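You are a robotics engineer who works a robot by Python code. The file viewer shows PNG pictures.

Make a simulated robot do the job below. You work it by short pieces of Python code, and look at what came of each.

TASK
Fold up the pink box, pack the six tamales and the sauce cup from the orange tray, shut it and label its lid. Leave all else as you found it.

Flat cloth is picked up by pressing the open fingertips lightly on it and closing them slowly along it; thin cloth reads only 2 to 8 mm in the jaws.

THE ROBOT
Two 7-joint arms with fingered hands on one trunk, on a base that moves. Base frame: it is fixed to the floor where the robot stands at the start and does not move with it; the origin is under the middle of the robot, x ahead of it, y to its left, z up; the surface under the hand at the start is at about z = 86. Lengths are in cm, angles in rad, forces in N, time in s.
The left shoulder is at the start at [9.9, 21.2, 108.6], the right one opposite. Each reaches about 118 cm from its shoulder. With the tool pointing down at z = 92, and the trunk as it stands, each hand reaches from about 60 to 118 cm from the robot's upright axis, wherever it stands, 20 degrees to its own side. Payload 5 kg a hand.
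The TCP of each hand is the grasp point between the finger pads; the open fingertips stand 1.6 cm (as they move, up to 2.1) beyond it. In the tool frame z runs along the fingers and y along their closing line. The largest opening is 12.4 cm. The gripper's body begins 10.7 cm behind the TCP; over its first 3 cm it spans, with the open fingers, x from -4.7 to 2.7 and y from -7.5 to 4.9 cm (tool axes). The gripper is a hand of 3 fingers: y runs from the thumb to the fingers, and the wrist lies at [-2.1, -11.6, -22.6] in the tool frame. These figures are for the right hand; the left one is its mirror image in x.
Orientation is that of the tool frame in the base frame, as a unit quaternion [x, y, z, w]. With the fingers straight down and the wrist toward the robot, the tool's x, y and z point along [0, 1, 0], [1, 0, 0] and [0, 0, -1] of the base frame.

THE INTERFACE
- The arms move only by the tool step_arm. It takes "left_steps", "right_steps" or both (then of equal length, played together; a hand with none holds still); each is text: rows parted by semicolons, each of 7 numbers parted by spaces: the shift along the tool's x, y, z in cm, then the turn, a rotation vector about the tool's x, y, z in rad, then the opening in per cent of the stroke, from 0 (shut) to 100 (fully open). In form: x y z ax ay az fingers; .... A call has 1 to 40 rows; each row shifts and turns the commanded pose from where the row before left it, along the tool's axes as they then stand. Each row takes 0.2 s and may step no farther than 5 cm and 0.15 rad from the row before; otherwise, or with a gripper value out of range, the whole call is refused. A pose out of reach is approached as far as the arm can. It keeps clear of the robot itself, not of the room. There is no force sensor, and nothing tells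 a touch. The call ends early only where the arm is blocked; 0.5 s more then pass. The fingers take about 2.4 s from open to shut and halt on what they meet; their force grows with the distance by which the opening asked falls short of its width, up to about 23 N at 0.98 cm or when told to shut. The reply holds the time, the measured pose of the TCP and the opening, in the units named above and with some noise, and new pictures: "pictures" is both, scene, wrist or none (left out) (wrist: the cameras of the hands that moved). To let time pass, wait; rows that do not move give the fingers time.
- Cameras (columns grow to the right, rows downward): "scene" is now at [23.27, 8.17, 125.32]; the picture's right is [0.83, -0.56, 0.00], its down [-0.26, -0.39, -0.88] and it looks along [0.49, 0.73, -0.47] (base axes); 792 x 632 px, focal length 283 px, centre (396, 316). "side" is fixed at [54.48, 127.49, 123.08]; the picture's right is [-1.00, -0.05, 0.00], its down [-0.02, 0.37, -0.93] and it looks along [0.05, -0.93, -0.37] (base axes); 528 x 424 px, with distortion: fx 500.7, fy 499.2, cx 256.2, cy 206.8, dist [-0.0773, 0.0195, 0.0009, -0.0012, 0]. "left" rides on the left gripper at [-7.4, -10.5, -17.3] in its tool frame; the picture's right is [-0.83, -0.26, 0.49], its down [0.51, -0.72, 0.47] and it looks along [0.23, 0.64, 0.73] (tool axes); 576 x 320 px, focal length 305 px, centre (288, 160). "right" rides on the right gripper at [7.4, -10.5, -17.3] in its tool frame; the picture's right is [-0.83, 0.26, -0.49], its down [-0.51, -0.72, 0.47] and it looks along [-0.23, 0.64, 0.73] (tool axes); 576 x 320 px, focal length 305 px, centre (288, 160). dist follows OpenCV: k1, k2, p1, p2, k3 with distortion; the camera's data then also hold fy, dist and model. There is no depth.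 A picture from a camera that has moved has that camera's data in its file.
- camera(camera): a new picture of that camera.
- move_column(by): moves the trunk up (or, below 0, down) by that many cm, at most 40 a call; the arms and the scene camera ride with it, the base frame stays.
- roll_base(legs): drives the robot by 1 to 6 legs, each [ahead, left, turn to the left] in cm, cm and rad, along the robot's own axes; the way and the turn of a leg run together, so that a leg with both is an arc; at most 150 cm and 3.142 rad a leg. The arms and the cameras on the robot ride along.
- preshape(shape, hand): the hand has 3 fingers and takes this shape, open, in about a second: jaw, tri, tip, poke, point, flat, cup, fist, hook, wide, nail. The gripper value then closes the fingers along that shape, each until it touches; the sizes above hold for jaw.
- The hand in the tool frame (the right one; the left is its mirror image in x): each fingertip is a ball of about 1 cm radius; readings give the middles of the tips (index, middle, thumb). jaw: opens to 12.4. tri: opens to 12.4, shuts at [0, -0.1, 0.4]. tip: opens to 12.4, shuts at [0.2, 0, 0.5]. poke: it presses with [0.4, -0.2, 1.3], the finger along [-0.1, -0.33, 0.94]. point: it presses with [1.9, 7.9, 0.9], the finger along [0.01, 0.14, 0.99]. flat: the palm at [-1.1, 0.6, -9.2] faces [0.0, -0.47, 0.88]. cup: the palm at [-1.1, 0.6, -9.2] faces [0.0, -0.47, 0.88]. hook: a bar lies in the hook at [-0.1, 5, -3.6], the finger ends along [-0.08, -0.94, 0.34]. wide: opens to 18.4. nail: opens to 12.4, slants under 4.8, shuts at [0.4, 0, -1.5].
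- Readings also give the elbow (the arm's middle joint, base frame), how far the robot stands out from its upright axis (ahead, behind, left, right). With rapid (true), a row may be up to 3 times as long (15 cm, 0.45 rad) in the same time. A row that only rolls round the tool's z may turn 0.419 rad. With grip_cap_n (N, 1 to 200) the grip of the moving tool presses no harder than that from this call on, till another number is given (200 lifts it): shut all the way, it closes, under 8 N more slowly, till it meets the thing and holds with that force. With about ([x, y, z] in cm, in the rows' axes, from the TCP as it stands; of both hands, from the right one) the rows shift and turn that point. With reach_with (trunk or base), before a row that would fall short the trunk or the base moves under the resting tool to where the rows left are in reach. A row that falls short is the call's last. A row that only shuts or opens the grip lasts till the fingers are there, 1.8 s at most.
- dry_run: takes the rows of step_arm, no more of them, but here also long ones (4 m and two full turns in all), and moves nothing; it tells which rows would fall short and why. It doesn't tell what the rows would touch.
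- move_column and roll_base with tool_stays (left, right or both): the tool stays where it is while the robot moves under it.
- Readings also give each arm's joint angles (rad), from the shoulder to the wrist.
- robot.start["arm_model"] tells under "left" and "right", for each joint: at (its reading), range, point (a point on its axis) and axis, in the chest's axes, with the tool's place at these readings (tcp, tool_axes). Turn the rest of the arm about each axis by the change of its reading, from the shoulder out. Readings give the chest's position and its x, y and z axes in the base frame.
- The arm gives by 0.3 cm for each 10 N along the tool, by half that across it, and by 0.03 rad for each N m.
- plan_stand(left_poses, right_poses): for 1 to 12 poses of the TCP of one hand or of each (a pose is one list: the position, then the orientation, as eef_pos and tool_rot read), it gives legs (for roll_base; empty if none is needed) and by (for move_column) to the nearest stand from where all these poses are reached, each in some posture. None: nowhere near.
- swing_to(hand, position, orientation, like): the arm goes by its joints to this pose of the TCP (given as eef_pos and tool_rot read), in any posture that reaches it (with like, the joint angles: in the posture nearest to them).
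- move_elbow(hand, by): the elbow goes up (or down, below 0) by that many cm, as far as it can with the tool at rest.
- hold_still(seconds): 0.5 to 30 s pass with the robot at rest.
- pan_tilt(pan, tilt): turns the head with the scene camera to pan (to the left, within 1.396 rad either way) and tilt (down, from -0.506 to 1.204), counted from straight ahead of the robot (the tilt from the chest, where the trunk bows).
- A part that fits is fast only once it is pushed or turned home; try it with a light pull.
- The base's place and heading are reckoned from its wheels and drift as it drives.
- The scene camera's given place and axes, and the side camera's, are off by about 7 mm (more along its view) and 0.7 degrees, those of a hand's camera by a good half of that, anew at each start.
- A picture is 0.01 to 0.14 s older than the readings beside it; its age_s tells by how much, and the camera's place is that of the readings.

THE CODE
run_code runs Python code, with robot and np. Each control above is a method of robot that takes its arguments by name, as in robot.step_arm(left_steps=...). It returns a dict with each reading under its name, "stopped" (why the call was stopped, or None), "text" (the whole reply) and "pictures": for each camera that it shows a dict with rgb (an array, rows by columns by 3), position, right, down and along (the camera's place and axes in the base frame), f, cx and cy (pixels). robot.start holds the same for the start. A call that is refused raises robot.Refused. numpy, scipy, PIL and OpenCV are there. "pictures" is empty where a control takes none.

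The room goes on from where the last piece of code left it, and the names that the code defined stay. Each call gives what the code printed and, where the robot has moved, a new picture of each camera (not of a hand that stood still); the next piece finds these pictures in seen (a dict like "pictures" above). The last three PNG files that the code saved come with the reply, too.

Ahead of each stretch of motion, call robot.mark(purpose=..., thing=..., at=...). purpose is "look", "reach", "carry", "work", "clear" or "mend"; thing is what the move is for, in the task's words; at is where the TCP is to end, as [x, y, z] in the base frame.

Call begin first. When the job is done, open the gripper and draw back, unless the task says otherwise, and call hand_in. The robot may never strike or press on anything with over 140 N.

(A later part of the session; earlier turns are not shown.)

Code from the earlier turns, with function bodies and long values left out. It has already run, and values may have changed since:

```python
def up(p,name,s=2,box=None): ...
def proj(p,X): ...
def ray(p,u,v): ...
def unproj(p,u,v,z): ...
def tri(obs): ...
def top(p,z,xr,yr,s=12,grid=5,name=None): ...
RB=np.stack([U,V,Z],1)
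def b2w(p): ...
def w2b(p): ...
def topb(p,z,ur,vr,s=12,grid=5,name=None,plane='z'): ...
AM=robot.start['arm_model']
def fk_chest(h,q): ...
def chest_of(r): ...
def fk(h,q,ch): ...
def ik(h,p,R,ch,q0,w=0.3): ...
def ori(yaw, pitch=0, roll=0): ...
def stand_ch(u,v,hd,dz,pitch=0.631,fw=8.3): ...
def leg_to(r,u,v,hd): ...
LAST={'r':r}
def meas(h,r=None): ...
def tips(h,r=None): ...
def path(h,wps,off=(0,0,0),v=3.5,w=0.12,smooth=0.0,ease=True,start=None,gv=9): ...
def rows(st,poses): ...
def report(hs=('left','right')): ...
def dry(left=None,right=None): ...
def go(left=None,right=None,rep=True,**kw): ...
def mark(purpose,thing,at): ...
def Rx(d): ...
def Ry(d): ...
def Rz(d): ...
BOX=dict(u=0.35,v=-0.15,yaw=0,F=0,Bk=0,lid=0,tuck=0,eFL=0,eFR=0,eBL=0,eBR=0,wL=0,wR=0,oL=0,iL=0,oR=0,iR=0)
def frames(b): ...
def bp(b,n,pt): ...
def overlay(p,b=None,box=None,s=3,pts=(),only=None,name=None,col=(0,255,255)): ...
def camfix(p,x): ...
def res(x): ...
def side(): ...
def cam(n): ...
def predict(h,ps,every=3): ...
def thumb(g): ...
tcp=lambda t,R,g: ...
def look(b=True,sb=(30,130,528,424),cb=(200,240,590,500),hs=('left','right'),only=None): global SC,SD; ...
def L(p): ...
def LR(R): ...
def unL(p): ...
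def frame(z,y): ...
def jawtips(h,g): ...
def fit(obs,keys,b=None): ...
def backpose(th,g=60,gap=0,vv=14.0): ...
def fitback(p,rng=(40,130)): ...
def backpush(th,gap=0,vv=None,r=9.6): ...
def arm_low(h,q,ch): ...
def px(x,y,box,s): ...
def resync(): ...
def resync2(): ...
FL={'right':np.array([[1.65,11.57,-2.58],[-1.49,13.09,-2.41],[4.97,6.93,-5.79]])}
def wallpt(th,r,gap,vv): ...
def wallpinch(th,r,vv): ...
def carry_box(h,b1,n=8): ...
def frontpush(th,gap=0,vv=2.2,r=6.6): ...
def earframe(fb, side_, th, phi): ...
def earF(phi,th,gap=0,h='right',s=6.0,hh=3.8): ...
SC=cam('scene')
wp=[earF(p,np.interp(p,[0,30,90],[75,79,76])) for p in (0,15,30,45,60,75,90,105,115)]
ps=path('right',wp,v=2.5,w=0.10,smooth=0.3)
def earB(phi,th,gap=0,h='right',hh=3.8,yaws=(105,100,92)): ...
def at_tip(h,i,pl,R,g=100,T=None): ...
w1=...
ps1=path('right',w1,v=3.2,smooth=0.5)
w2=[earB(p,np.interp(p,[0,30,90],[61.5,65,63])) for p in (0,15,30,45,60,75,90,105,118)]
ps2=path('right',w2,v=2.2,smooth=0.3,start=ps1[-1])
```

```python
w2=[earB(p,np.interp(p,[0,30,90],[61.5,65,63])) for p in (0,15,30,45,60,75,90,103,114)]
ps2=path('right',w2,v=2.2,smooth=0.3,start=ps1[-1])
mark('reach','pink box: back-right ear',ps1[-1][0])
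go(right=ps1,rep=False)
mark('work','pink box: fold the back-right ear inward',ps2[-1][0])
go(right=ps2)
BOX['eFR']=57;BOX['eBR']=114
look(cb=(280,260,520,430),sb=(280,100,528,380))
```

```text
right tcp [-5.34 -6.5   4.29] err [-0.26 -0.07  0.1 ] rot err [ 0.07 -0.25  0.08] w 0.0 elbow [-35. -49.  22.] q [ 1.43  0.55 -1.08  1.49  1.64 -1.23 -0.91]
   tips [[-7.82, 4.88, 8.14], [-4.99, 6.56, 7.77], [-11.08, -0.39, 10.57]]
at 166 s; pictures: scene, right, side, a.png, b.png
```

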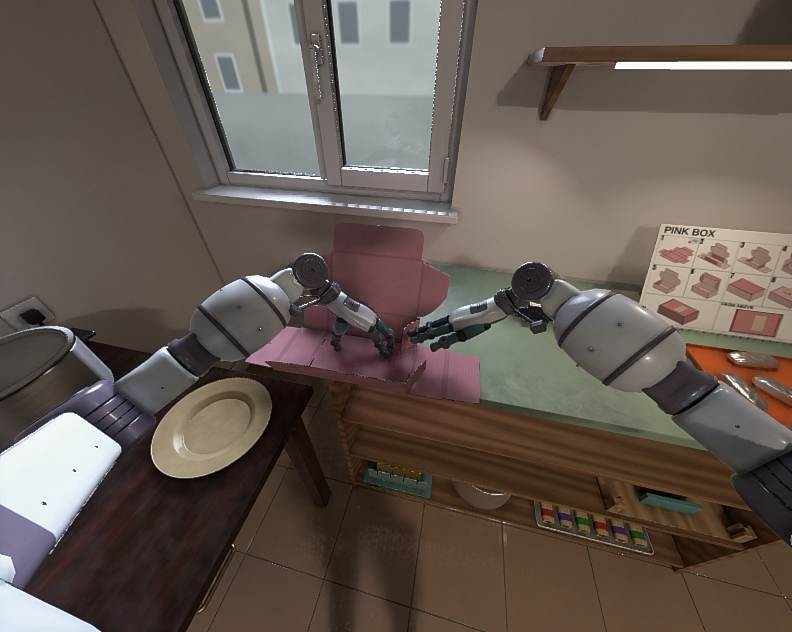

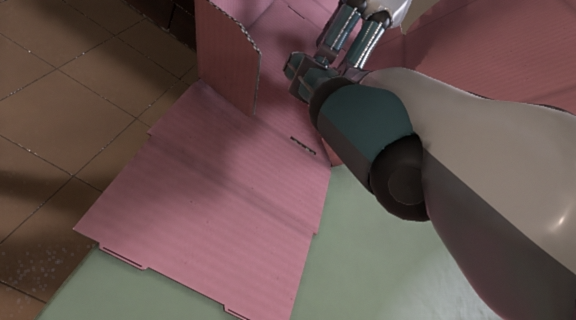

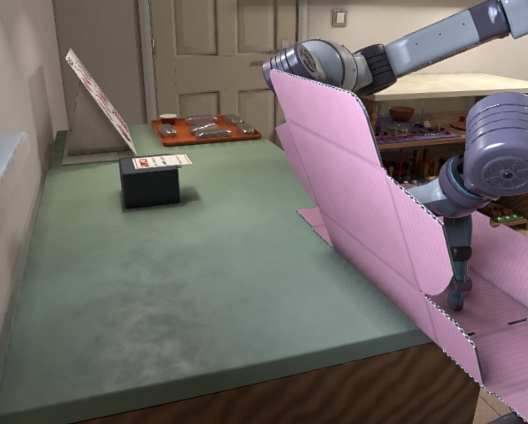

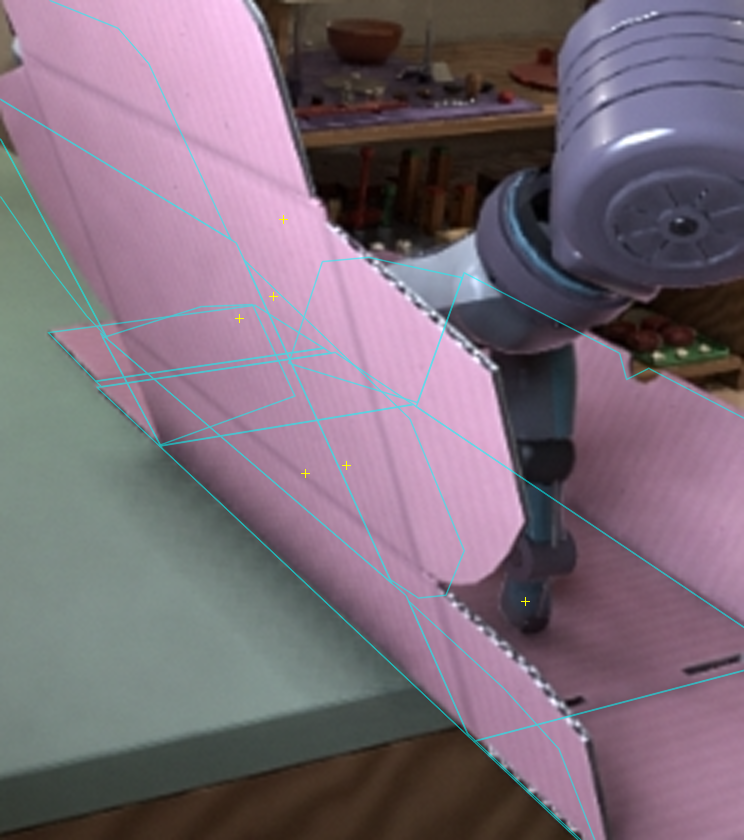

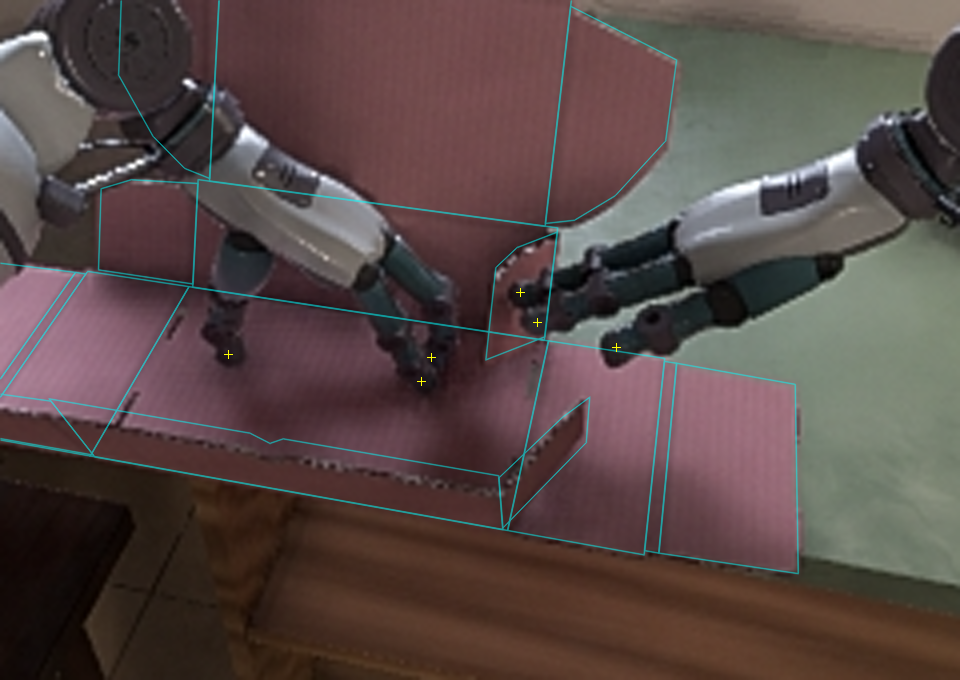

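```python
RC=cam('right')
overlay(RC,dict(BOX,F=68,Bk=68),None,2,[L((-5.8,v,0)) for v in (-32,-35,-38)],name='c.png')
topb(SC,0,(-25,5),(-25,10),s=25,name='a.png')
def flap_pt(psi,r,u,sg=-1,off=1.3):
    a=np.radians(psi);return np.array([u,sg*13.75,0.15])+r*np.array([0,sg*np.cos(a),np.sin(a)])+off*np.array([0,sg*np.sin(a),-np.cos(a)])
w1=[at_tip('right',1,(5.3,-20,7.2),ori(90,5)),at_tip('right',1,(-1,-25,6),ori(68,10)),at_tip('right',1,(-10.8,-24,2.5),ori(42,17)),at_tip('right',1,(-10.5,-23,-2.2),ori(35,18)),at_tip('right',1,(-7.4,-21.0,-2.2),ori(35,18))]
ps1=path('right',w1,off=FL['right'][1]*0,v=3.5,smooth=0.4)
for p,R,g in ps1: print([unL(p+R@t).round(1).tolist() for t in FL['right']])
predict('right',ps1,3)
dry(right=ps1)
```

```text
[[2.0, -15.0, 7.5], [5.1, -13.3, 7.5], [-1.1, -19.9, 10.4]]
[[2.1, -17.3, 7.4], [5.2, -15.7, 7.4], [-1.1, -22.2, 10.3]]
[[1.9, -20.5, 7.2], [5.1, -18.9, 7.2], [-1.4, -25.4, 10.1]]
[[0.8, -22.1, 7.0], [4.0, -20.9, 7.0], [-3.0, -26.8, 9.6]]
[[-1.1, -23.2, 6.6], [2.2, -22.3, 6.6], [-5.4, -27.5, 9.1]]
[[-3.1, -24.3, 6.2], [0.4, -23.8, 6.3], [-7.7, -28.2, 8.6]]
[[-5.0, -24.9, 5.7], [-1.5, -24.8, 5.8], [-10.1, -28.3, 8.0]]
[[-7.0, -24.3, 4.9], [-3.5, -24.5, 5.0], [-12.4, -27.2, 7.0]]
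[[-9.0, -23.7, 4.1], [-5.6, -24.3, 4.3], [-14.8, -26.1, 6.1]]
[[-11.1, -23.2, 3.3], [-7.8, -24.1, 3.5], [-17.1, -25.1, 5.2]]
[[-13.2, -22.8, 2.4], [-9.9, -24.0, 2.6], [-19.3, -24.1, 4.1]]
[[-13.8, -22.1, 0.2], [-10.6, -23.6, 0.5], [-20.0, -22.9, 1.9]]
[[-12.9, -21.1, -2.1], [-9.9, -22.8, -1.8], [-19.3, -21.5, -0.5]]
[[-11.4, -19.9, -2.5], [-8.4, -21.6, -2.2], [-17.7, -20.3, -0.9]]
[[-10.4, -19.3, -2.5], [-7.4, -21.0, -2.2], [-16.8, -19.7, -0.9]]
0 [-5.1 -7.6  4.1] [ 1.42  0.56 -1.07  1.49  1.65 -1.23 -0.92] e 0.00 m 0.77 bulb,elb,wr [-12. -30.  24.] [-35. -49.  22.] [ -2. -21.  26.]
3 [ -7.3 -14.9   3.2] [ 1.34  0.72 -1.02  1.61  1.67 -1.16 -0.89] e 0.00 m 0.85 bulb,elb,wr [-16. -38.  23.] [-41. -56.  21.] [ -6. -29.  24.]
6 [-16.5 -17.4   1. ] [ 1.12  0.96 -0.99  1.98  1.43 -0.83 -0.46] e 0.00 m 0.54 bulb,elb,wr [-29. -43.  21.] [-51. -64.  21.] [-20. -33.  21.]
9 [-25.5 -14.5  -2.2] [ 0.76  0.99 -0.85  2.26  0.76 -0.72  0.16] e 0.00 m 0.26 bulb,elb,wr [-42. -41.  16.] [-60. -65.  17.] [-34. -29.  17.]
12 [-29.4 -10.7  -8.1] [ 0.42  0.78 -0.72  2.29  0.21 -0.8   0.44] e 0.00 m 0.22 bulb,elb,wr [-50. -35.   8.] [-69. -59.   7.] [-42. -23.  10.]
14 [-26.9  -8.8  -8.5] [ 0.48  0.72 -0.75  2.24  0.23 -0.83  0.42] e 0.00 m 0.27 bulb,elb,wr [-48. -33.   7.] [-67. -56.   5.] [-40. -21.   9.]
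right 15 every row is in reach
right fingertips at the last pose, as now bent (base frame): [[31.0, 40.4, 84.0], [34.4, 39.9, 83.7], [25.1, 37.8, 85.1]]
at 170 s; pictures: scene, side, c.png, a.png
```

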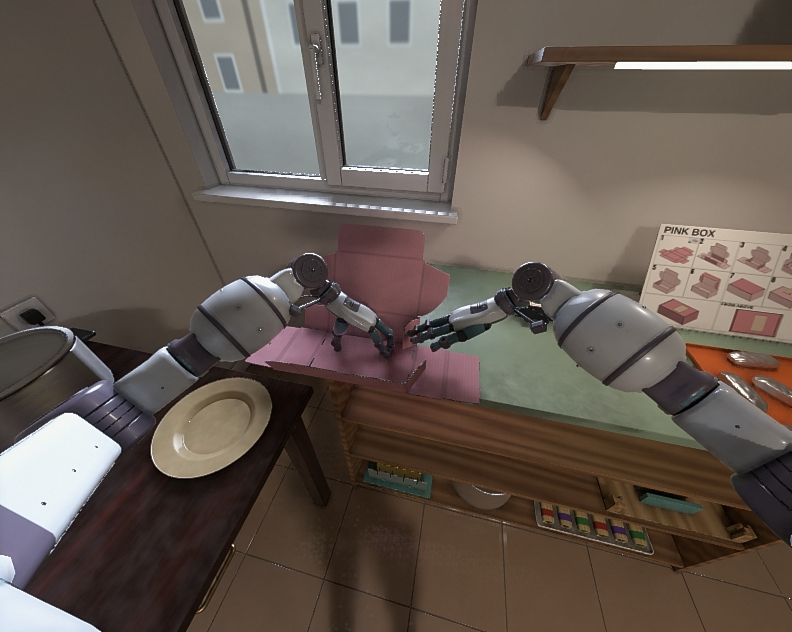

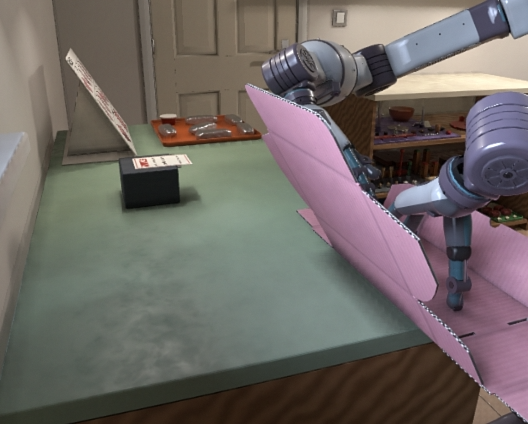

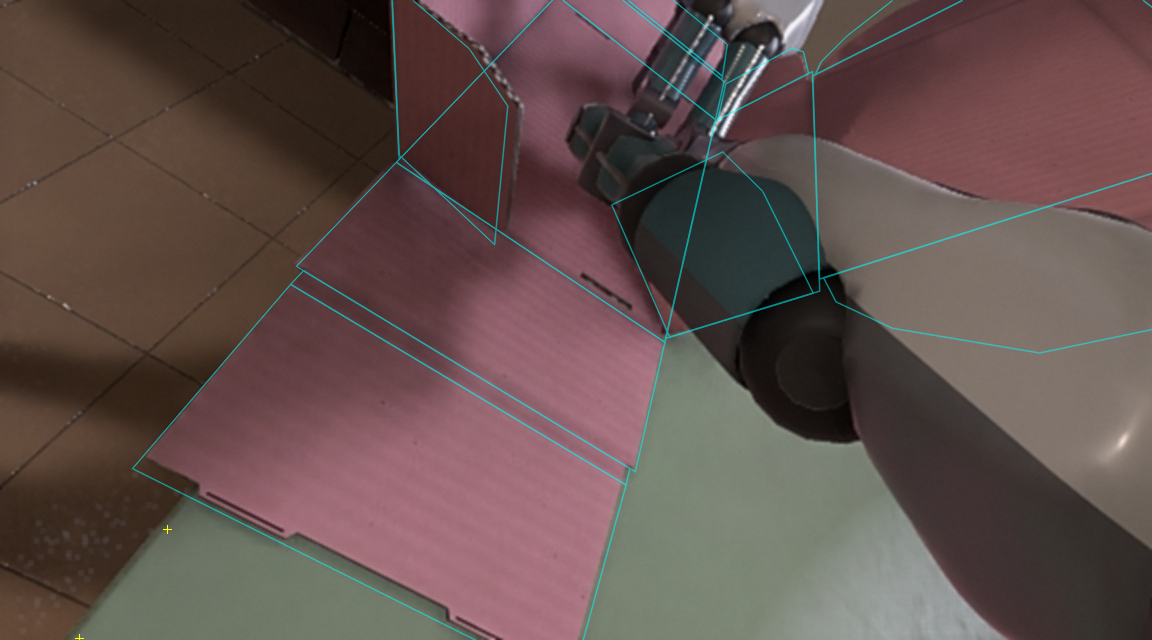

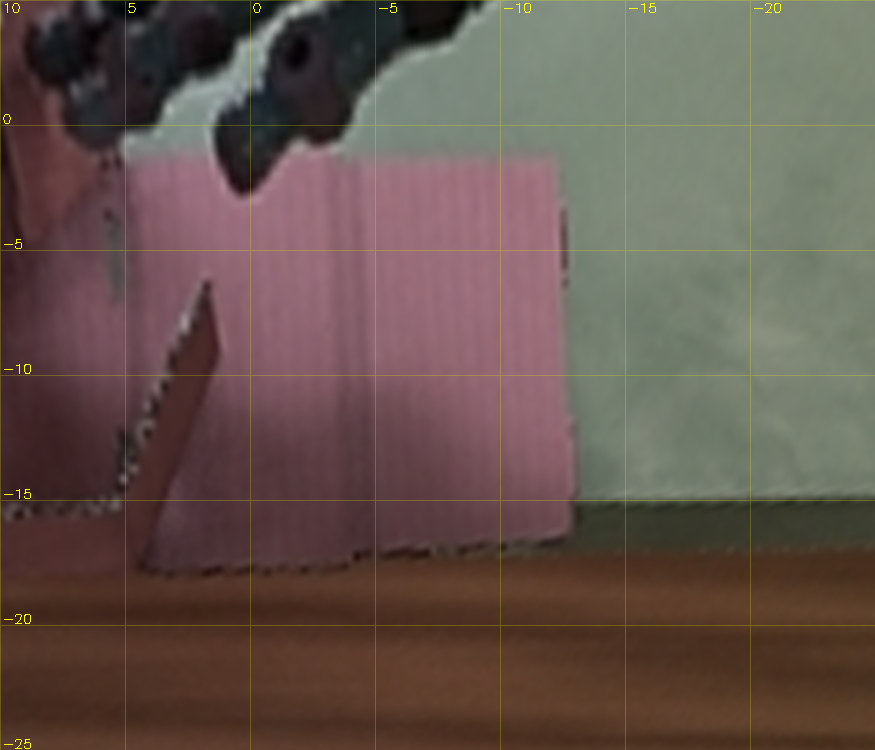

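```python
w1[-1]=at_tip('right',1,(-7.55,-21.0,-2.1),ori(35,18))
ps1=path('right',w1,v=3.5,smooth=0.4)
def flapR(psi):
    u=np.interp(psi,[0,8,20,45,70,100],[-7.55,-7.3,-6.7,-6.0,-5.0,-4.0]);yaw=np.interp(psi,[0,20,45,70,100],[35,45,65,80,88]);pit=np.interp(psi,[0,45,100],[18,15,8])
    return at_tip('right',1,flap_pt(psi,7.2,u,off=1.35),ori(yaw,pit))
ps2=path('right',[flapR(p) for p in (0,8,20,32,45)],v=2.2,smooth=0.3,start=ps1[-1])
for p,R,g in ps2: print([unL(p+R@t).round(1).tolist() for t in FL['right']])
mark('reach','pink box: under the right side flap',ps1[-1][0])
go(right=ps1)
mark('work','pink box: raise the right outer wall',flapR(100)[0])
go(right=ps2)
BOX.update(eBR=60,eFR=62,oR=45,F=68,Bk=60)
look(cb=(280,260,520,430),sb=(230,80,528,380))
```

```text
[[-10.5, -19.3, -1.8], [-7.5, -21.1, -1.5], [-16.8, -19.7, -0.2]]
[[-10.5, -19.5, -0.8], [-7.4, -21.0, -0.5], [-16.8, -20.1, 0.8]]
[[-10.2, -19.7, 0.4], [-6.9, -21.0, 0.7], [-16.4, -20.9, 2.1]]
[[-9.9, -19.8, 1.5], [-6.6, -20.8, 1.7], [-16.0, -21.6, 3.2]]
[[-9.8, -19.9, 2.4], [-6.4, -20.6, 2.6], [-15.7, -22.2, 4.2]]
[[-9.6, -19.9, 3.2], [-6.2, -20.2, 3.4], [-15.2, -22.7, 5.0]]
[[-9.5, -19.8, 3.8], [-6.1, -19.9, 4.0], [-14.9, -23.1, 5.7]]
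[[-9.5, -19.8, 4.1], [-6.0, -19.8, 4.3], [-14.7, -23.3, 6.0]]
right tcp [-26.98  -8.78  -8.55] err [ 0.1  -0.02 -0.11] rot err [-0.17 -0.11 -0.04] w 0.0 elbow [-65. -58.   7.] q [ 0.54  0.76 -0.82  2.24  0.19 -0.82  0.51]
   tips [[-19.76, -1.31, -2.03], [-16.74, -2.82, -2.23], [-26.3, -1.7, -0.87]]
right tcp [-21.47 -12.34  -1.52] err [-0.09 -0.25 -0.09] rot err [ 0.18 -0.03 -0.14] w 0.0 elbow [-52. -64.  21.] q [ 1.1   0.97 -1.11  2.08  1.25 -0.65 -0.28]
   tips [[-18.79, -1.99, 4.49], [-15.52, -1.98, 3.92], [-24.24, -5.53, 5.94]]
at 176 s; pictures: scene, right, side, a.png, b.png
```

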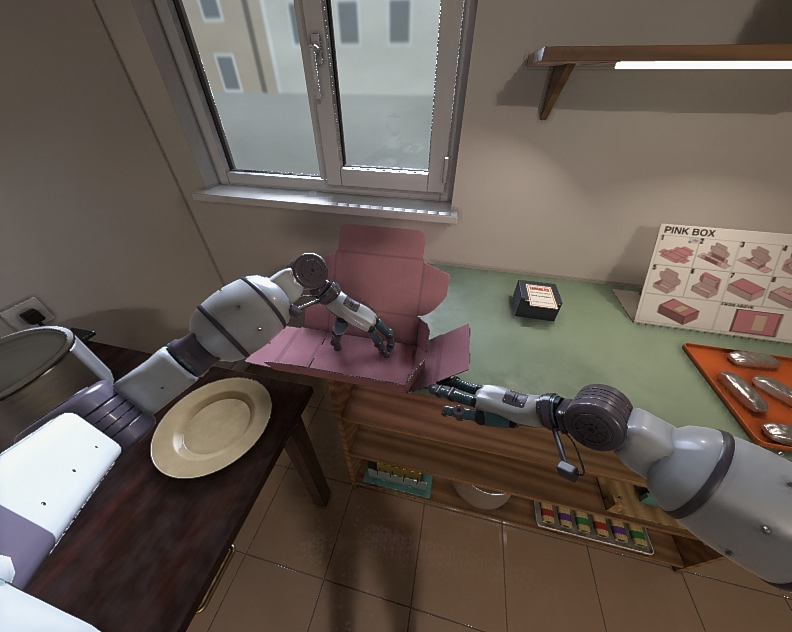

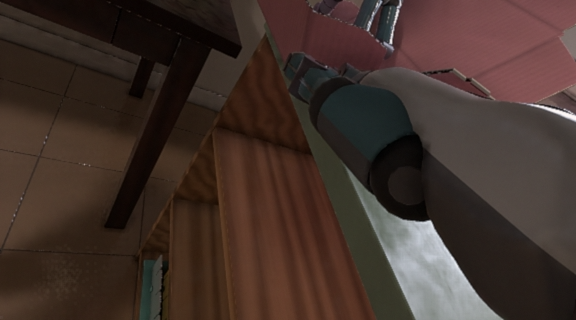

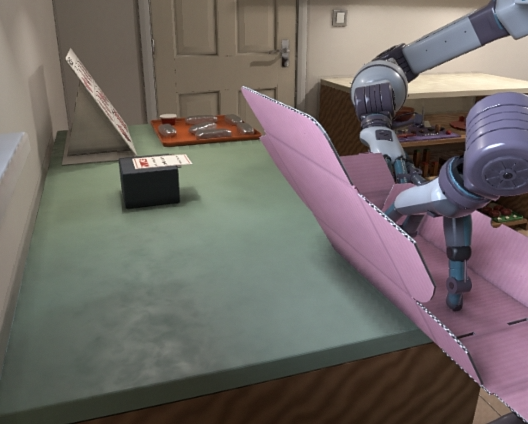

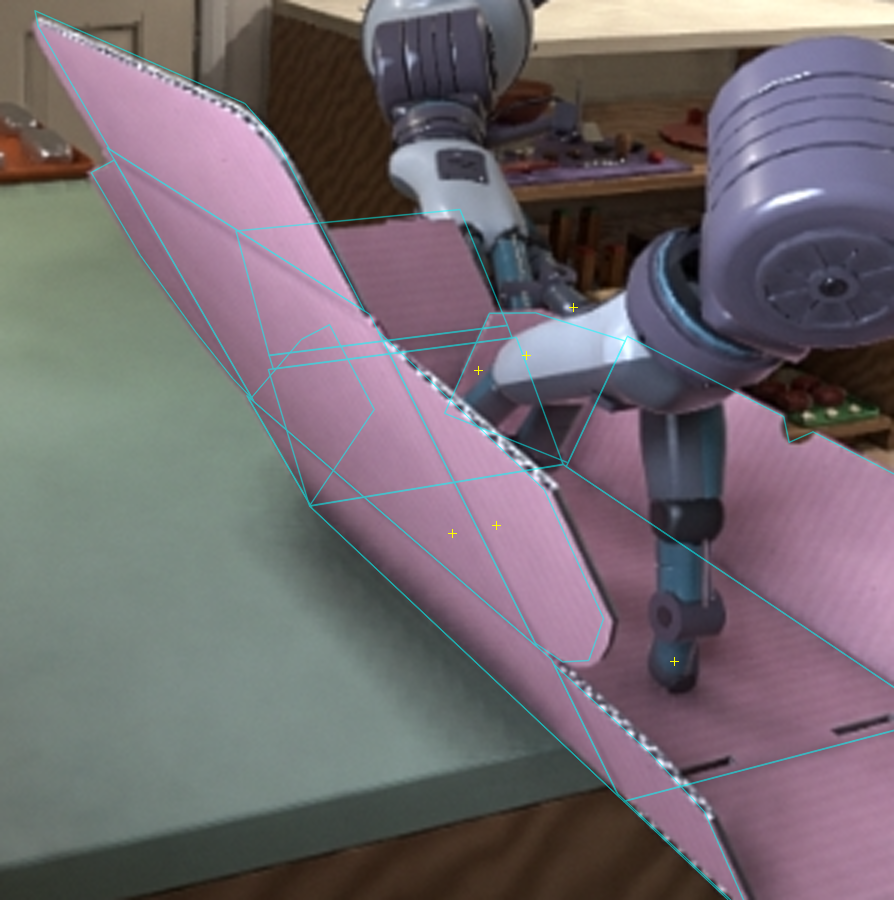

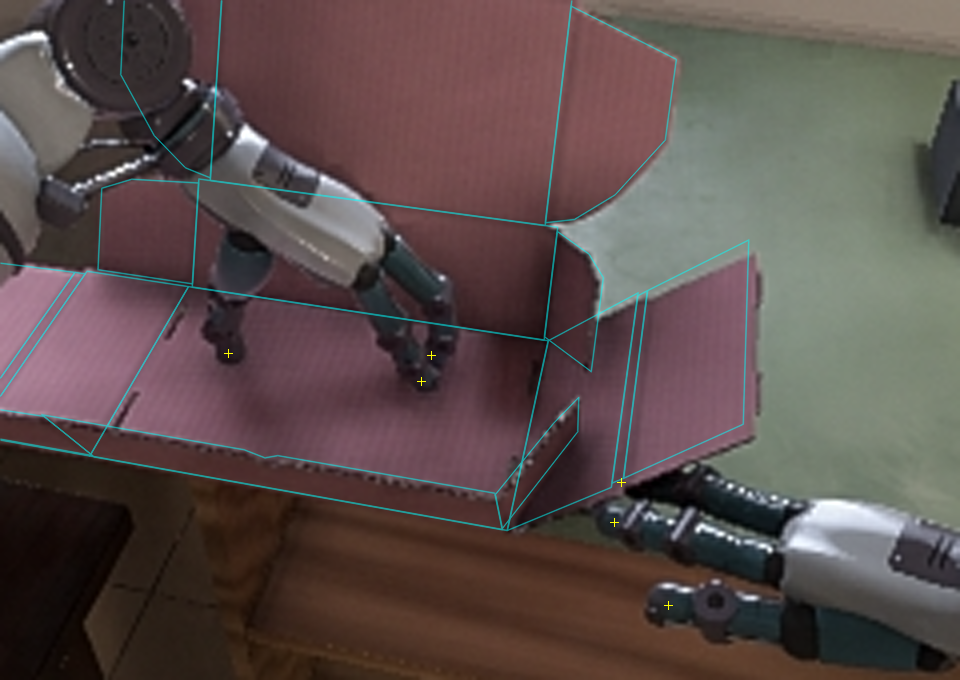

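```python
ps2=path('right',[flapR(p) for p in (55,70,85,100,105)],v=2.0,w=0.1,smooth=0.3)
for p,R,g in ps2: print([unL(p+R@t).round(1).tolist() for t in FL['right']])
go(right=ps2)
BOX.update(eBR=100,eFR=100,oR=102)
look(cb=(280,260,520,430),sb=(230,80,528,380))
```

```text
[[-9.4, -19.7, 4.3], [-5.9, -19.6, 4.6], [-14.5, -23.3, 6.3]]
[[-9.1, -19.4, 4.9], [-5.7, -19.1, 5.1], [-14.0, -23.3, 6.9]]
[[-8.8, -19.0, 5.6], [-5.3, -18.3, 5.8], [-13.3, -23.1, 7.7]]
[[-8.4, -18.4, 6.3], [-5.0, -17.5, 6.4], [-12.6, -22.9, 8.4]]
[[-8.0, -17.4, 6.9], [-4.6, -16.2, 7.0], [-11.9, -22.0, 9.2]]
[[-7.5, -16.1, 7.3], [-4.3, -14.8, 7.3], [-11.2, -20.9, 9.7]]
[[-7.3, -15.1, 7.4], [-4.1, -13.7, 7.4], [-10.8, -20.1, 9.9]]
[[-7.2, -14.6, 7.4], [-4.0, -13.2, 7.5], [-10.7, -19.5, 9.9]]
right tcp [-15.15  -7.62   3.36] err [-0.09 -0.1   0.11] rot err [ 0.45 -0.29  0.27] w 11.91 elbow [-41. -57.  22.] q [ 1.35  0.74 -1.15  1.81  1.64 -1.02 -0.75]
   tips [[-16.94, 3.54, 8.21], [-13.83, 4.83, 7.05], [-20.45, -1.64, 10.12]]
at 180 s; pictures: scene, right, side, a.png, b.png
```

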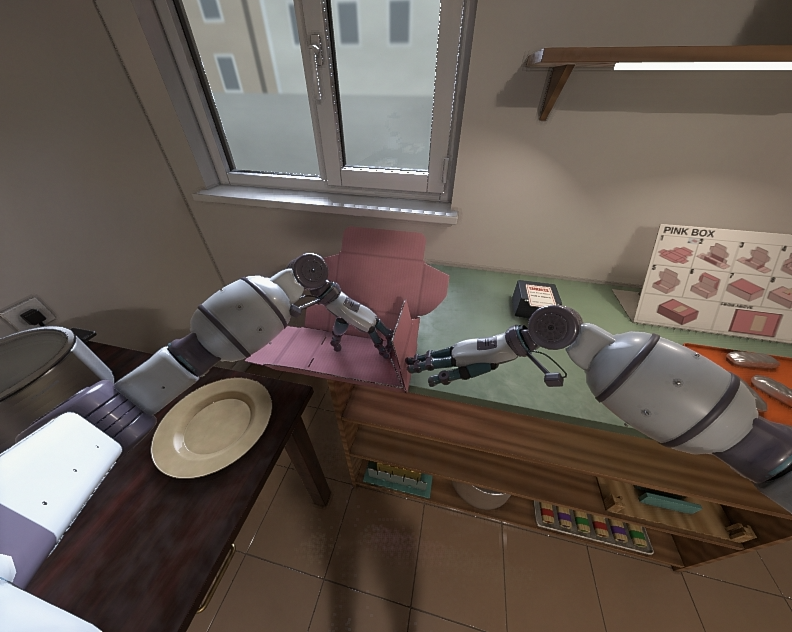

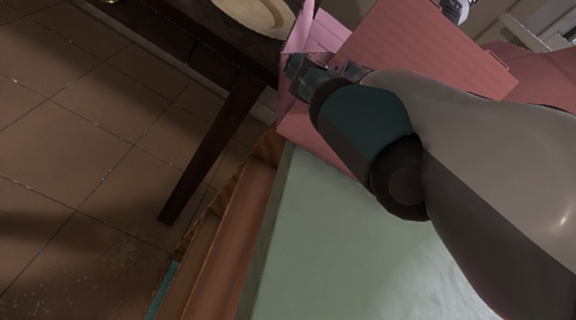

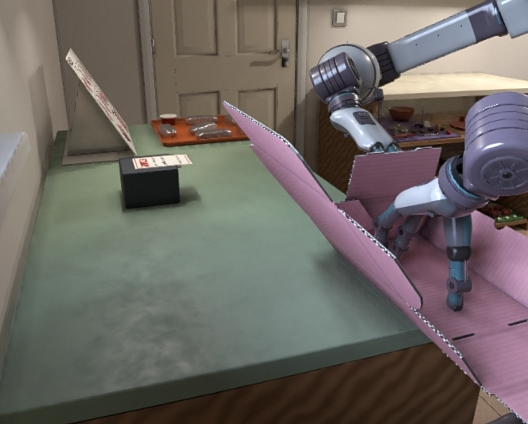

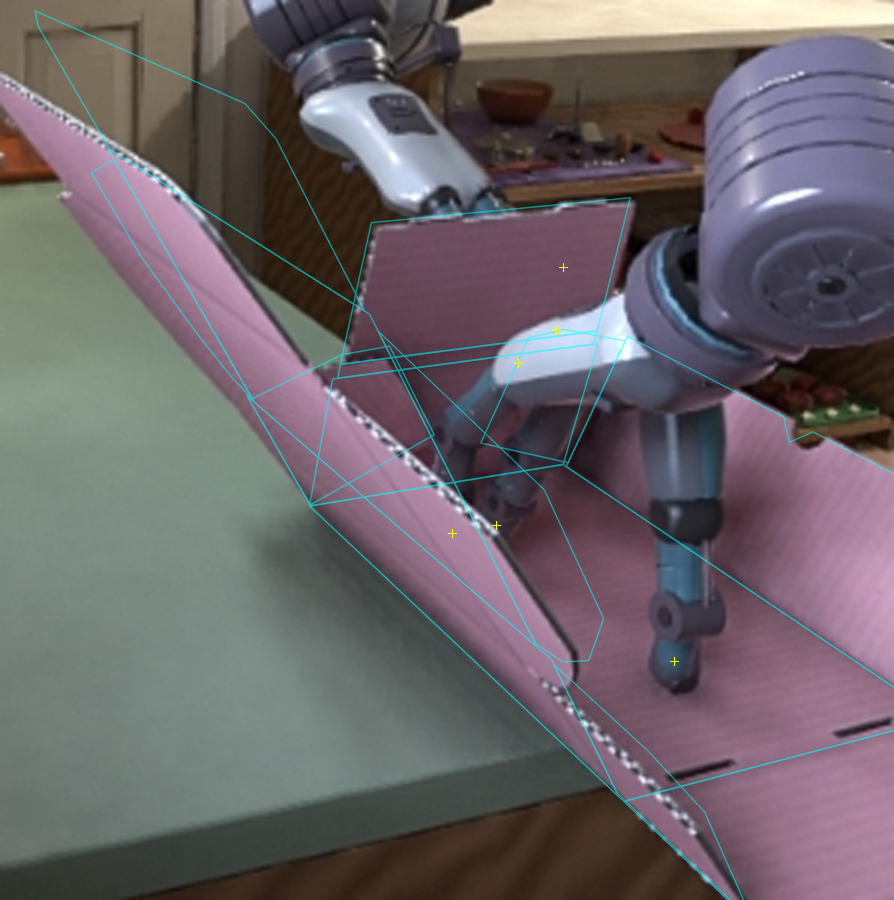

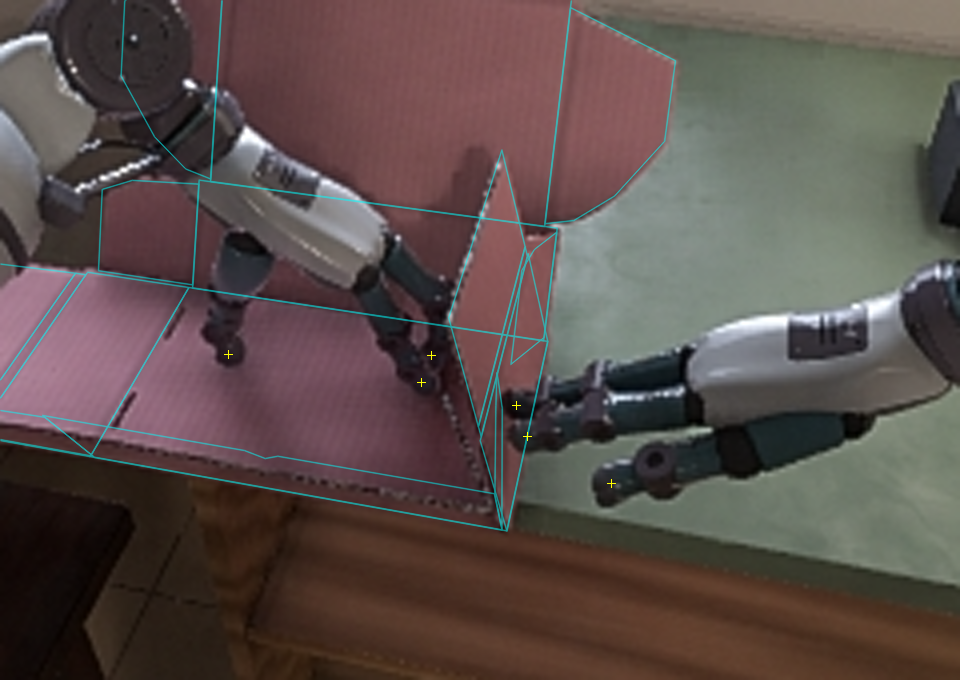

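```python
r=LAST['r'];print(r['text'])
print({h:np.array(AM[h]['range']).round(2).tolist() for h in ('left',)})
def chest_at(du,dv,dh=0,dz=0):
    r=LAST['r'];c,C=chest_of(r);x,y,h=r['robot x, y, heading'];b=np.array([x,y,0.])
    Q=Rz(dh);return b+RB@np.array([du,dv,dz])+Q@(c-b),Q@C
def evalp(h,poses,ch,q0=None,show=False):
    q=np.array(LAST['r'][h+'_joint angles']) if q0 is None else q0;E=[];M=[]
    for p,R,g in poses:
        q,e,m=ik(h,b2w(p),RB@R,ch,q);q,e,m=ik(h,b2w(p),RB@R,ch,q);E.append(e);M.append(m)
        if show: print(p.round(1),q,'e %.2f m %.2f'%(e,m),*[x.round(0) for x in arm_low(h,q,ch)])
    return max(E),min(M),q
LF=[earF(p,68,h='left') for p in (0,30,60,90,115)]
LB=[earB(p,60,h='left',yaws=(100,95,85)) for p in (0,30,60,90,115)]
for du,dv in ((0,0),(10,0),(20,0),(10,8),(20,8),(15,5)):
    ch=chest_at(du,dv)
    print(du,dv,'front %.2f %.2f'%evalp('left',LF,ch)[:2],'back %.2f %.2f'%evalp('left',LB,ch)[:2],'Rhold %.2f %.2f'%evalp('right',[(L((1.7,-1.5,1)),LR(ori(86)),100)],ch)[:2])
```

```text
time: 179.9
left_eef_pos: [34.94, 63.56, 87.67]
left_tool_rot: [0.975, 0.22, 0.008, 0.01]
left_gripper_width: 10.99
left_shape: jaw
left_fingertips: [[-0.93, 6.94, 0.39], [1.64, 7.17, 0.43], [-0.13, -6.82, 0.13]]
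left_joint angles: [1.066, 0.787, -0.613, 1.606, 1.532, -1.401, -0.997]
left_elbow: [-12.11, 77.71, 102.55]
right_eef_pos: [37.4, 35.84, 89.36]
right_tool_rot: [-0.17, 0.983, 0.073, -0.01]
right_gripper_width: 11.91
right_shape: flat
right_fingertips: [[1.63, 11.78, -3.16], [-1.49, 12.84, -1.82], [5.19, 6.98, -5.83]]
right_joint angles: [1.351, 0.742, -1.152, 1.813, 1.641, -1.016, -0.754]
right_elbow: [28.88, -18.78, 107.89]
right joints allow a turn about the tool's z of: [3.142, -2.618]
trunk travel left (down, up): [-47.5, 8.9]
robot x, y, heading: [-22.86, 17.78, 0.336]
stands out: [76.2, 26.0, 63.1, 60.3]
chest position: [-19.33, 18.57, 129.42]
chest axes: [[0.8717, 0.3004, -0.3872], [-0.3256, 0.9455, 0.0007], [0.3664, 0.1254, 0.922]]
head pan, tilt: [0.25, 0.7]
{'left': [[-1.15, 2.97], [-0.4, 2.57], [-2.57, 2.57], [0.03, 2.51], [-2.86, 2.86], [-2.01, 2.01], [-3.0, 3.0]]}
0 0 front 0.00 0.06 back 10.43 0.00 Rhold 0.00 0.60
10 0 front 0.00 0.05 back 0.00 0.21 Rhold 0.00 0.67
20 0 front 0.00 0.17 back 0.00 0.31 Rhold 0.00 0.61
10 8 front 0.00 0.09 back 0.00 0.29 Rhold 0.00 0.74
20 8 front 0.00 0.03 back 0.00 0.39 Rhold 0.00 0.50
15 5 front 0.00 0.12 back 0.00 0.30 Rhold 0.00 0.65
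at 180 s; pictures: none, as the robot has not moved
```

```python
def widepose(z,p,u=0,v=11.5,yaw=0,g=100):
    a=np.radians(p);return L((u,v,z)),LR(Rz(yaw)@frame((0,-np.cos(a),-np.sin(a)),(1,0,0))),g
def flapL(psi):
    u=np.interp(psi,[0,45,100],[-3.5,-3.5,-3.0]);yaw=np.interp(psi,[0,45,100],[55,70,86]);pit=np.interp(psi,[0,45,100],[24,15,8])
    return at_tip('left',1,flap_pt(psi,7.2,u,sg=1,off=1.35),ori(-yaw,pit))
def wallpose(h,F,T,u=-0.8,yaw=86):
    # F,T: finger and thumb centres as (distance inward from the box end v=+-13.75, z)
    sg=-1 if h=='right' else 1
    F=np.array(F,float);T=np.array(T,float);d=F-T;D=np.linalg.norm(d);pit=np.degrees(np.arctan2(d[1],d[0]))
    g=np.clip((D-2.1)/12.3*100,0,100);R=ori(-sg*yaw,pit);c=(F+T)/2
    return L(np.array([u,sg*(13.75-c[0]),c[1]])-R@np.array([0,-0.05,0.45])),LR(R),g
WP=lambda h:[wallpose(h,F,T) for F,T in (((-10.2,9.2),(-16.4,4.8)),((-1.3,13.5),(-7.5,9.1)),((2.85,13.6),(-3,8.5)),((5.65,10.35),(-1.3,7)),((5.2,6.2),(-1.3,5)),((2.1,3.5),(-1.3,3.5)))]
for du,dv in ((10,0),(15,0),(20,0)):
    ch=chest_at(du,dv);print('====',du,dv)
    e,m,q=evalp('left',LF,ch,show=du==15);print('front',e,m)
    e,m,q=evalp('left',LB,ch,q,show=du==15);print('back',e,m)
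    e,m,q=evalp('left',[flapL(p) for p in (-5,20,45,100)],ch,q,show=du==15);print('flap',e,m)
    e,m,q=evalp('left',[widepose(0.5,15,v=24),widepose(0.5,15),widepose(4.5,20)],ch,q,show=du==15);print('wide',e,m)
    e,m,q=evalp('right',WP('right'),ch,show=du==15);print('Rwall',e,m)
```

```text
==== 10 0
front 1.9076161708829346e-06 0.049038942651279616
back 1.2340612628635459e-05 0.0022472491641756243
flap 2.1685150397069673e-06 0.0003505421915948048
wide 1.6290056054010842e-06 0.3783369064286186
Rwall 3.3531959661795925e-06 0.5528516998272985
==== 15 0
[-33.5  43.1  -0.1] [-0.14  0.3   0.94  2.3   1.29 -1.62 -0.85] e 0.00 m 0.22 [-55.  47.  15.] [-79.  33.   3.] [-43.  52.  22.]
[-28.9  45.7   1.1] [-0.04  0.48  0.86  2.15  1.39 -1.7  -0.96] e 0.00 m 0.31 [-48.  52.  16.] [-73.  40.   4.] [-36.  57.  23.]
[-24.2  46.2   2.1] [ 0.07  0.61  0.74  2.02  1.47 -1.77 -1.08] e 0.00 m 0.24 [-41.  55.  17.] [-67.  45.   6.] [-29.  59.  24.]
[-19.1  45.3   2.6] [ 0.24  0.73  0.53  1.88  1.55 -1.86 -1.25] e 0.00 m 0.14 [-32.  56.  18.] [-60.  49.   8.] [-20.  59.  24.]
[-15.7  43.3   2.6] [ 0.4   0.78  0.34  1.79  1.58 -1.95 -1.4 ] e 0.00 m 0.05 [-26.  55.  19.] [-54.  50.   9.] [-13.  56.  24.]
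front 2.092797870942585e-06 0.05312549663746102
[ 3.3 49.4 -0.6] [ 1.01  0.72 -0.03  1.08  1.32 -2.01 -1.77] e 0.00 m 0.00 [-6. 58. 18.] [-34.  47.  15.] [ 7. 62. 21.]
[-0.  49.4  1. ] [ 0.9   0.75  0.04  1.23  1.39 -2.01 -1.67] e 0.00 m 0.00 [-10.  59.  19.] [-38.  49.  14.] [ 3. 62. 23.]
[-3.  48.   2.5] [ 0.79  0.76  0.13  1.38  1.43 -2.01 -1.55] e 0.00 m 0.00 [-13.  58.  20.] [-41.  49.  12.] [-0. 61. 24.]
[-6.1 46.3  3.7] [ 0.67  0.74  0.24  1.55  1.45 -1.98 -1.4 ] e 0.00 m 0.03 [-17.  57.  20.] [-45.  49.  10.] [-5. 60. 25.]
[-8.1 43.4  4.5] [ 0.6   0.71  0.3   1.68  1.45 -1.95 -1.27] e 0.00 m 0.06 [-20.  55.  20.] [-47.  48.   8.] [-8. 57. 26.]
back 5.7201219964115185e-06 0.0002109029426002884
[-22.5  46.9  -9.3] [ 0.17  0.35  0.83  1.73  1.5  -1.73 -1.38] e 0.00 m 0.27 [-43.  55.   3.] [-65.  34.  -1.] [-33.  64.   7.]
[-21.8  48.4  -5.4] [ 0.2   0.45  0.79  1.73  1.52 -1.82 -1.35] e 0.00 m 0.19 [-40.  58.   7.] [-63.  39.   1.] [-29.  65.  12.]
[-20.5  48.6  -1.4] [ 0.25  0.56  0.72  1.75  1.53 -1.9  -1.32] e 0.00 m 0.11 [-36.  59.  12.] [-61.  43.   3.] [-25.  65.  17.]
[-16.7  44.5   3.3] [ 0.39  0.67  0.5   1.8   1.54 -2.01 -1.31] e 0.00 m 0.00 [-28.  56.  18.] [-55.  47.   6.] [-16.  59.  24.]
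flap 2.184619374935058e-06 0.00036242797792152004
[-11.2  42.4   0.5] [ 0.36  0.36  0.74  1.56  1.66 -1.62  0.04] e 0.00 m 0.39 [-34.  55.   1.] [-56.  35.  -1.] [-24.  64.   4.]
[-10.7  30.    0.5] [ 0.31  0.2   0.65  1.8   1.56 -1.51  0.12] e 0.00 m 0.49 [-34.  44.   1.] [-59.  27.  -4.] [-23.  52.   4.]
[-10.7  30.    4.5] [ 0.31  0.24  0.64  1.9   1.51 -1.52  0.21] e 0.00 m 0.49 [-34.  45.   5.] [-59.  29.  -3.] [-23.  51.  10.]
wide 1.467318955291513e-06 0.3919800994503717
[-9.9 -8.8  7.4] [ 0.95  0.92 -0.85  2.03  2.03 -0.77 -1.1 ] e 0.00 m 0.48 [-17. -42.  18.] [-39. -63.  17.] [ -8. -31.  19.]
[-10.3   0.1  11.7] [ 1.09  0.79 -0.95  2.09  1.8  -0.71 -0.8 ] e 0.00 m 0.43 [-16. -34.  21.] [-33. -59.  16.] [ -9. -22.  23.]
[-10.4   4.4  11.4] [ 1.04  0.71 -0.95  2.06  1.81 -0.65 -0.87] e 0.00 m 0.46 [-16. -31.  18.] [-33. -56.  13.] [ -9. -19.  21.]
[-10.5   6.7   9.1] [ 1.18  0.64 -1.06  2.06  1.45 -0.81 -0.48] e 0.00 m 0.45 [-14. -26.  21.] [-28. -53.  15.] [ -9. -14.  24.]
[-10.5   6.6   6.1] [ 1.28  0.57 -1.16  2.04  1.28 -1.01 -0.29] e 0.00 m 0.48 [-13. -22.  23.] [-24. -50.  17.] [-9. -9. 26.]
[-10.5   5.1   4. ] [ 1.35  0.53 -1.22  2.01  1.22 -1.16 -0.22] e 0.00 m 0.50 [-12. -20.  23.] [-22. -48.  19.] [-9. -6. 27.]
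Rwall 4.27645429007148e-06 0.42666527078152194
==== 20 0
front 6.16994690270966e-05 0.17462451859058792
back 4.088506205943274e-06 0.07606371550599267
flap 2.603128150284886e-06 0.15318828233040138
wide 5.118022842544699e-06 0.3431436541629106
Rwall 7.226089358832748e-06 0.30743382097016614
at 180 s; pictures: none, as the robot has not moved
```

```python
w1=[at_tip('right',1,(-4.3,-17.5,7.0),ori(88,8)),at_tip('right',1,(-5.5,-22,6.2),ori(88,8)),at_tip('right',1,(-11.5,-23.5,7.5),ori(87,6)),at_tip('right',1,(-12,-21,14),ori(86,3)),(L((-10,-29,19)),LR(ori(86,0)),100)]
ps1=path('right',w1,v=3.2,smooth=0.5)
for p,R,g in ps1: print([unL(p+R@t).round(1).tolist() for t in FL['right']])
mark('clear','pink box: right outer wall',ps1[-1][0])
go(right=ps1,rep=False)
mark('reach','pink box: hold the floor with the right hand',L((1.2,-1.5,0.9)))
LAST['r']=robot.preshape(shape='jaw',hand='right')
leg=leg_to(LAST['r'],-63,-5,0);print(leg)
r=robot.roll_base(legs=[leg],tool_stays='both');LAST['r']=r;print(r['stopped'],r['robot x, y, heading'])
report()
resync2()
```

```text
[[-7.3, -15.7, 7.3], [-4.1, -14.2, 7.3], [-10.8, -20.6, 9.8]]
[[-7.5, -17.8, 7.1], [-4.3, -16.3, 7.1], [-10.9, -22.7, 9.6]]
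[[-8.0, -20.7, 6.6], [-4.8, -19.3, 6.7], [-11.5, -25.6, 9.2]]
[[-9.2, -23.1, 6.4], [-6.0, -21.7, 6.5], [-12.7, -28.0, 9.0]]
[[-11.6, -24.1, 6.8], [-8.4, -22.7, 6.8], [-15.1, -29.0, 9.4]]
[[-14.0, -24.5, 7.7], [-10.8, -23.2, 7.7], [-17.5, -29.3, 10.4]]
[[-14.9, -24.0, 9.8], [-11.6, -22.6, 9.8], [-18.5, -28.6, 12.6]]
[[-15.1, -22.9, 12.4], [-11.8, -21.6, 12.3], [-18.7, -27.5, 15.3]]
[[-14.6, -21.7, 14.9], [-11.4, -20.4, 14.8], [-18.3, -26.3, 17.9]]
[[-13.5, -20.3, 17.1], [-10.2, -19.0, 17.0], [-17.1, -24.8, 20.2]]
[[-12.2, -18.9, 19.3], [-9.0, -17.6, 19.1], [-15.8, -23.3, 22.4]]
[[-11.3, -17.8, 20.8], [-8.1, -16.6, 20.7], [-14.9, -22.3, 24.0]]
[[-10.8, -17.3, 21.6], [-7.6, -16.0, 21.4], [-14.5, -21.7, 24.8]]
[15.00477708537287, 0.136461641305394, -0.006132771373071777]
None [-8.62, 22.32, 0.327]
left tcp [-8.27 19.37  1.72] err [0.29 0.04 0.82] rot err [-1.02 -0.4  -0.15] w 11.11 elbow [-44.  56.  20.] q [ 0.77  1.03 -0.51  2.02  1.57 -1.25 -0.86]
   tips [[-8.43, 12.37, 1.49], [-5.89, 12.24, 1.48], [-9.1, 26.14, 1.36]]
right tcp [-18.88 -10.92  19.03] err [0.11 0.01 0.03] rot err [-0.04 -0.23 -0.19] w 11.93 elbow [-29. -64.  31.] q [ 1.51  0.95 -1.09  2.4   1.57 -1.19 -0.18]
   tips [[-19.54, -3.85, 18.66], [-17.15, -3.76, 18.59], [-19.1, -18.18, 18.78]]
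left cmd-meas [ 0.21 -0.04 -0.11]
right cmd-meas [0.04 0.06 0.05]
at 188 s; pictures: scene, right, left, side
```

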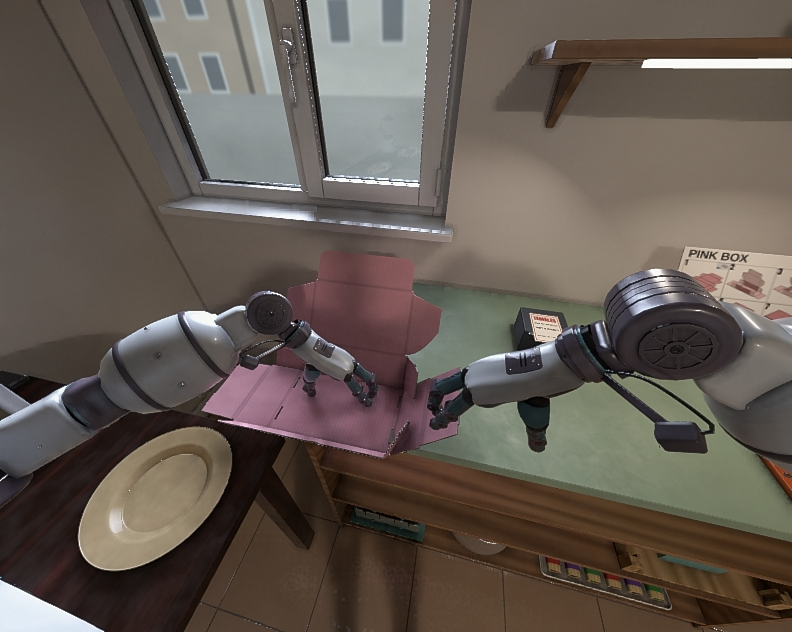

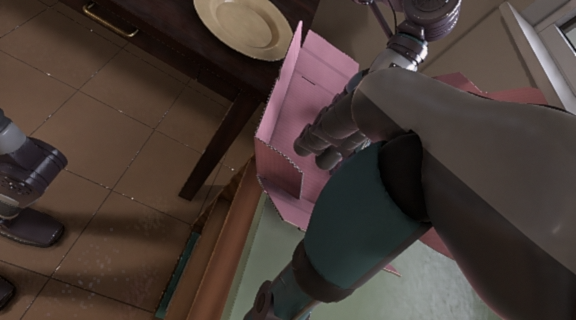

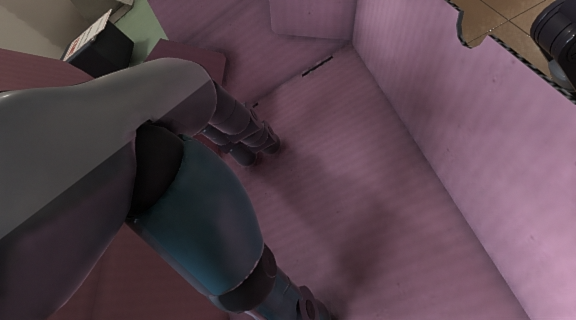

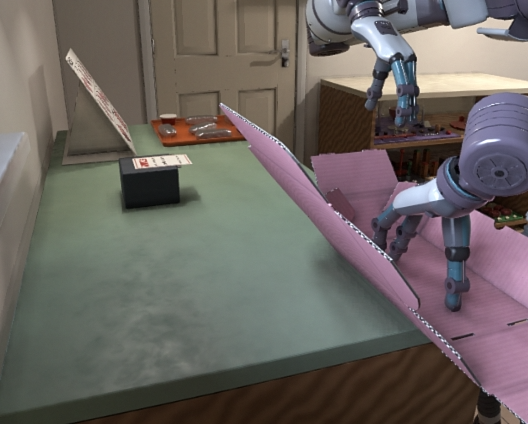

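```python
BOX.update(eBR=68,eFR=68,oR=50,F=60,Bk=50)
look(cb=(190,235,480,470),sb=(210,80,528,424))
```

```text
at 190 s; pictures: a.png, b.png
```

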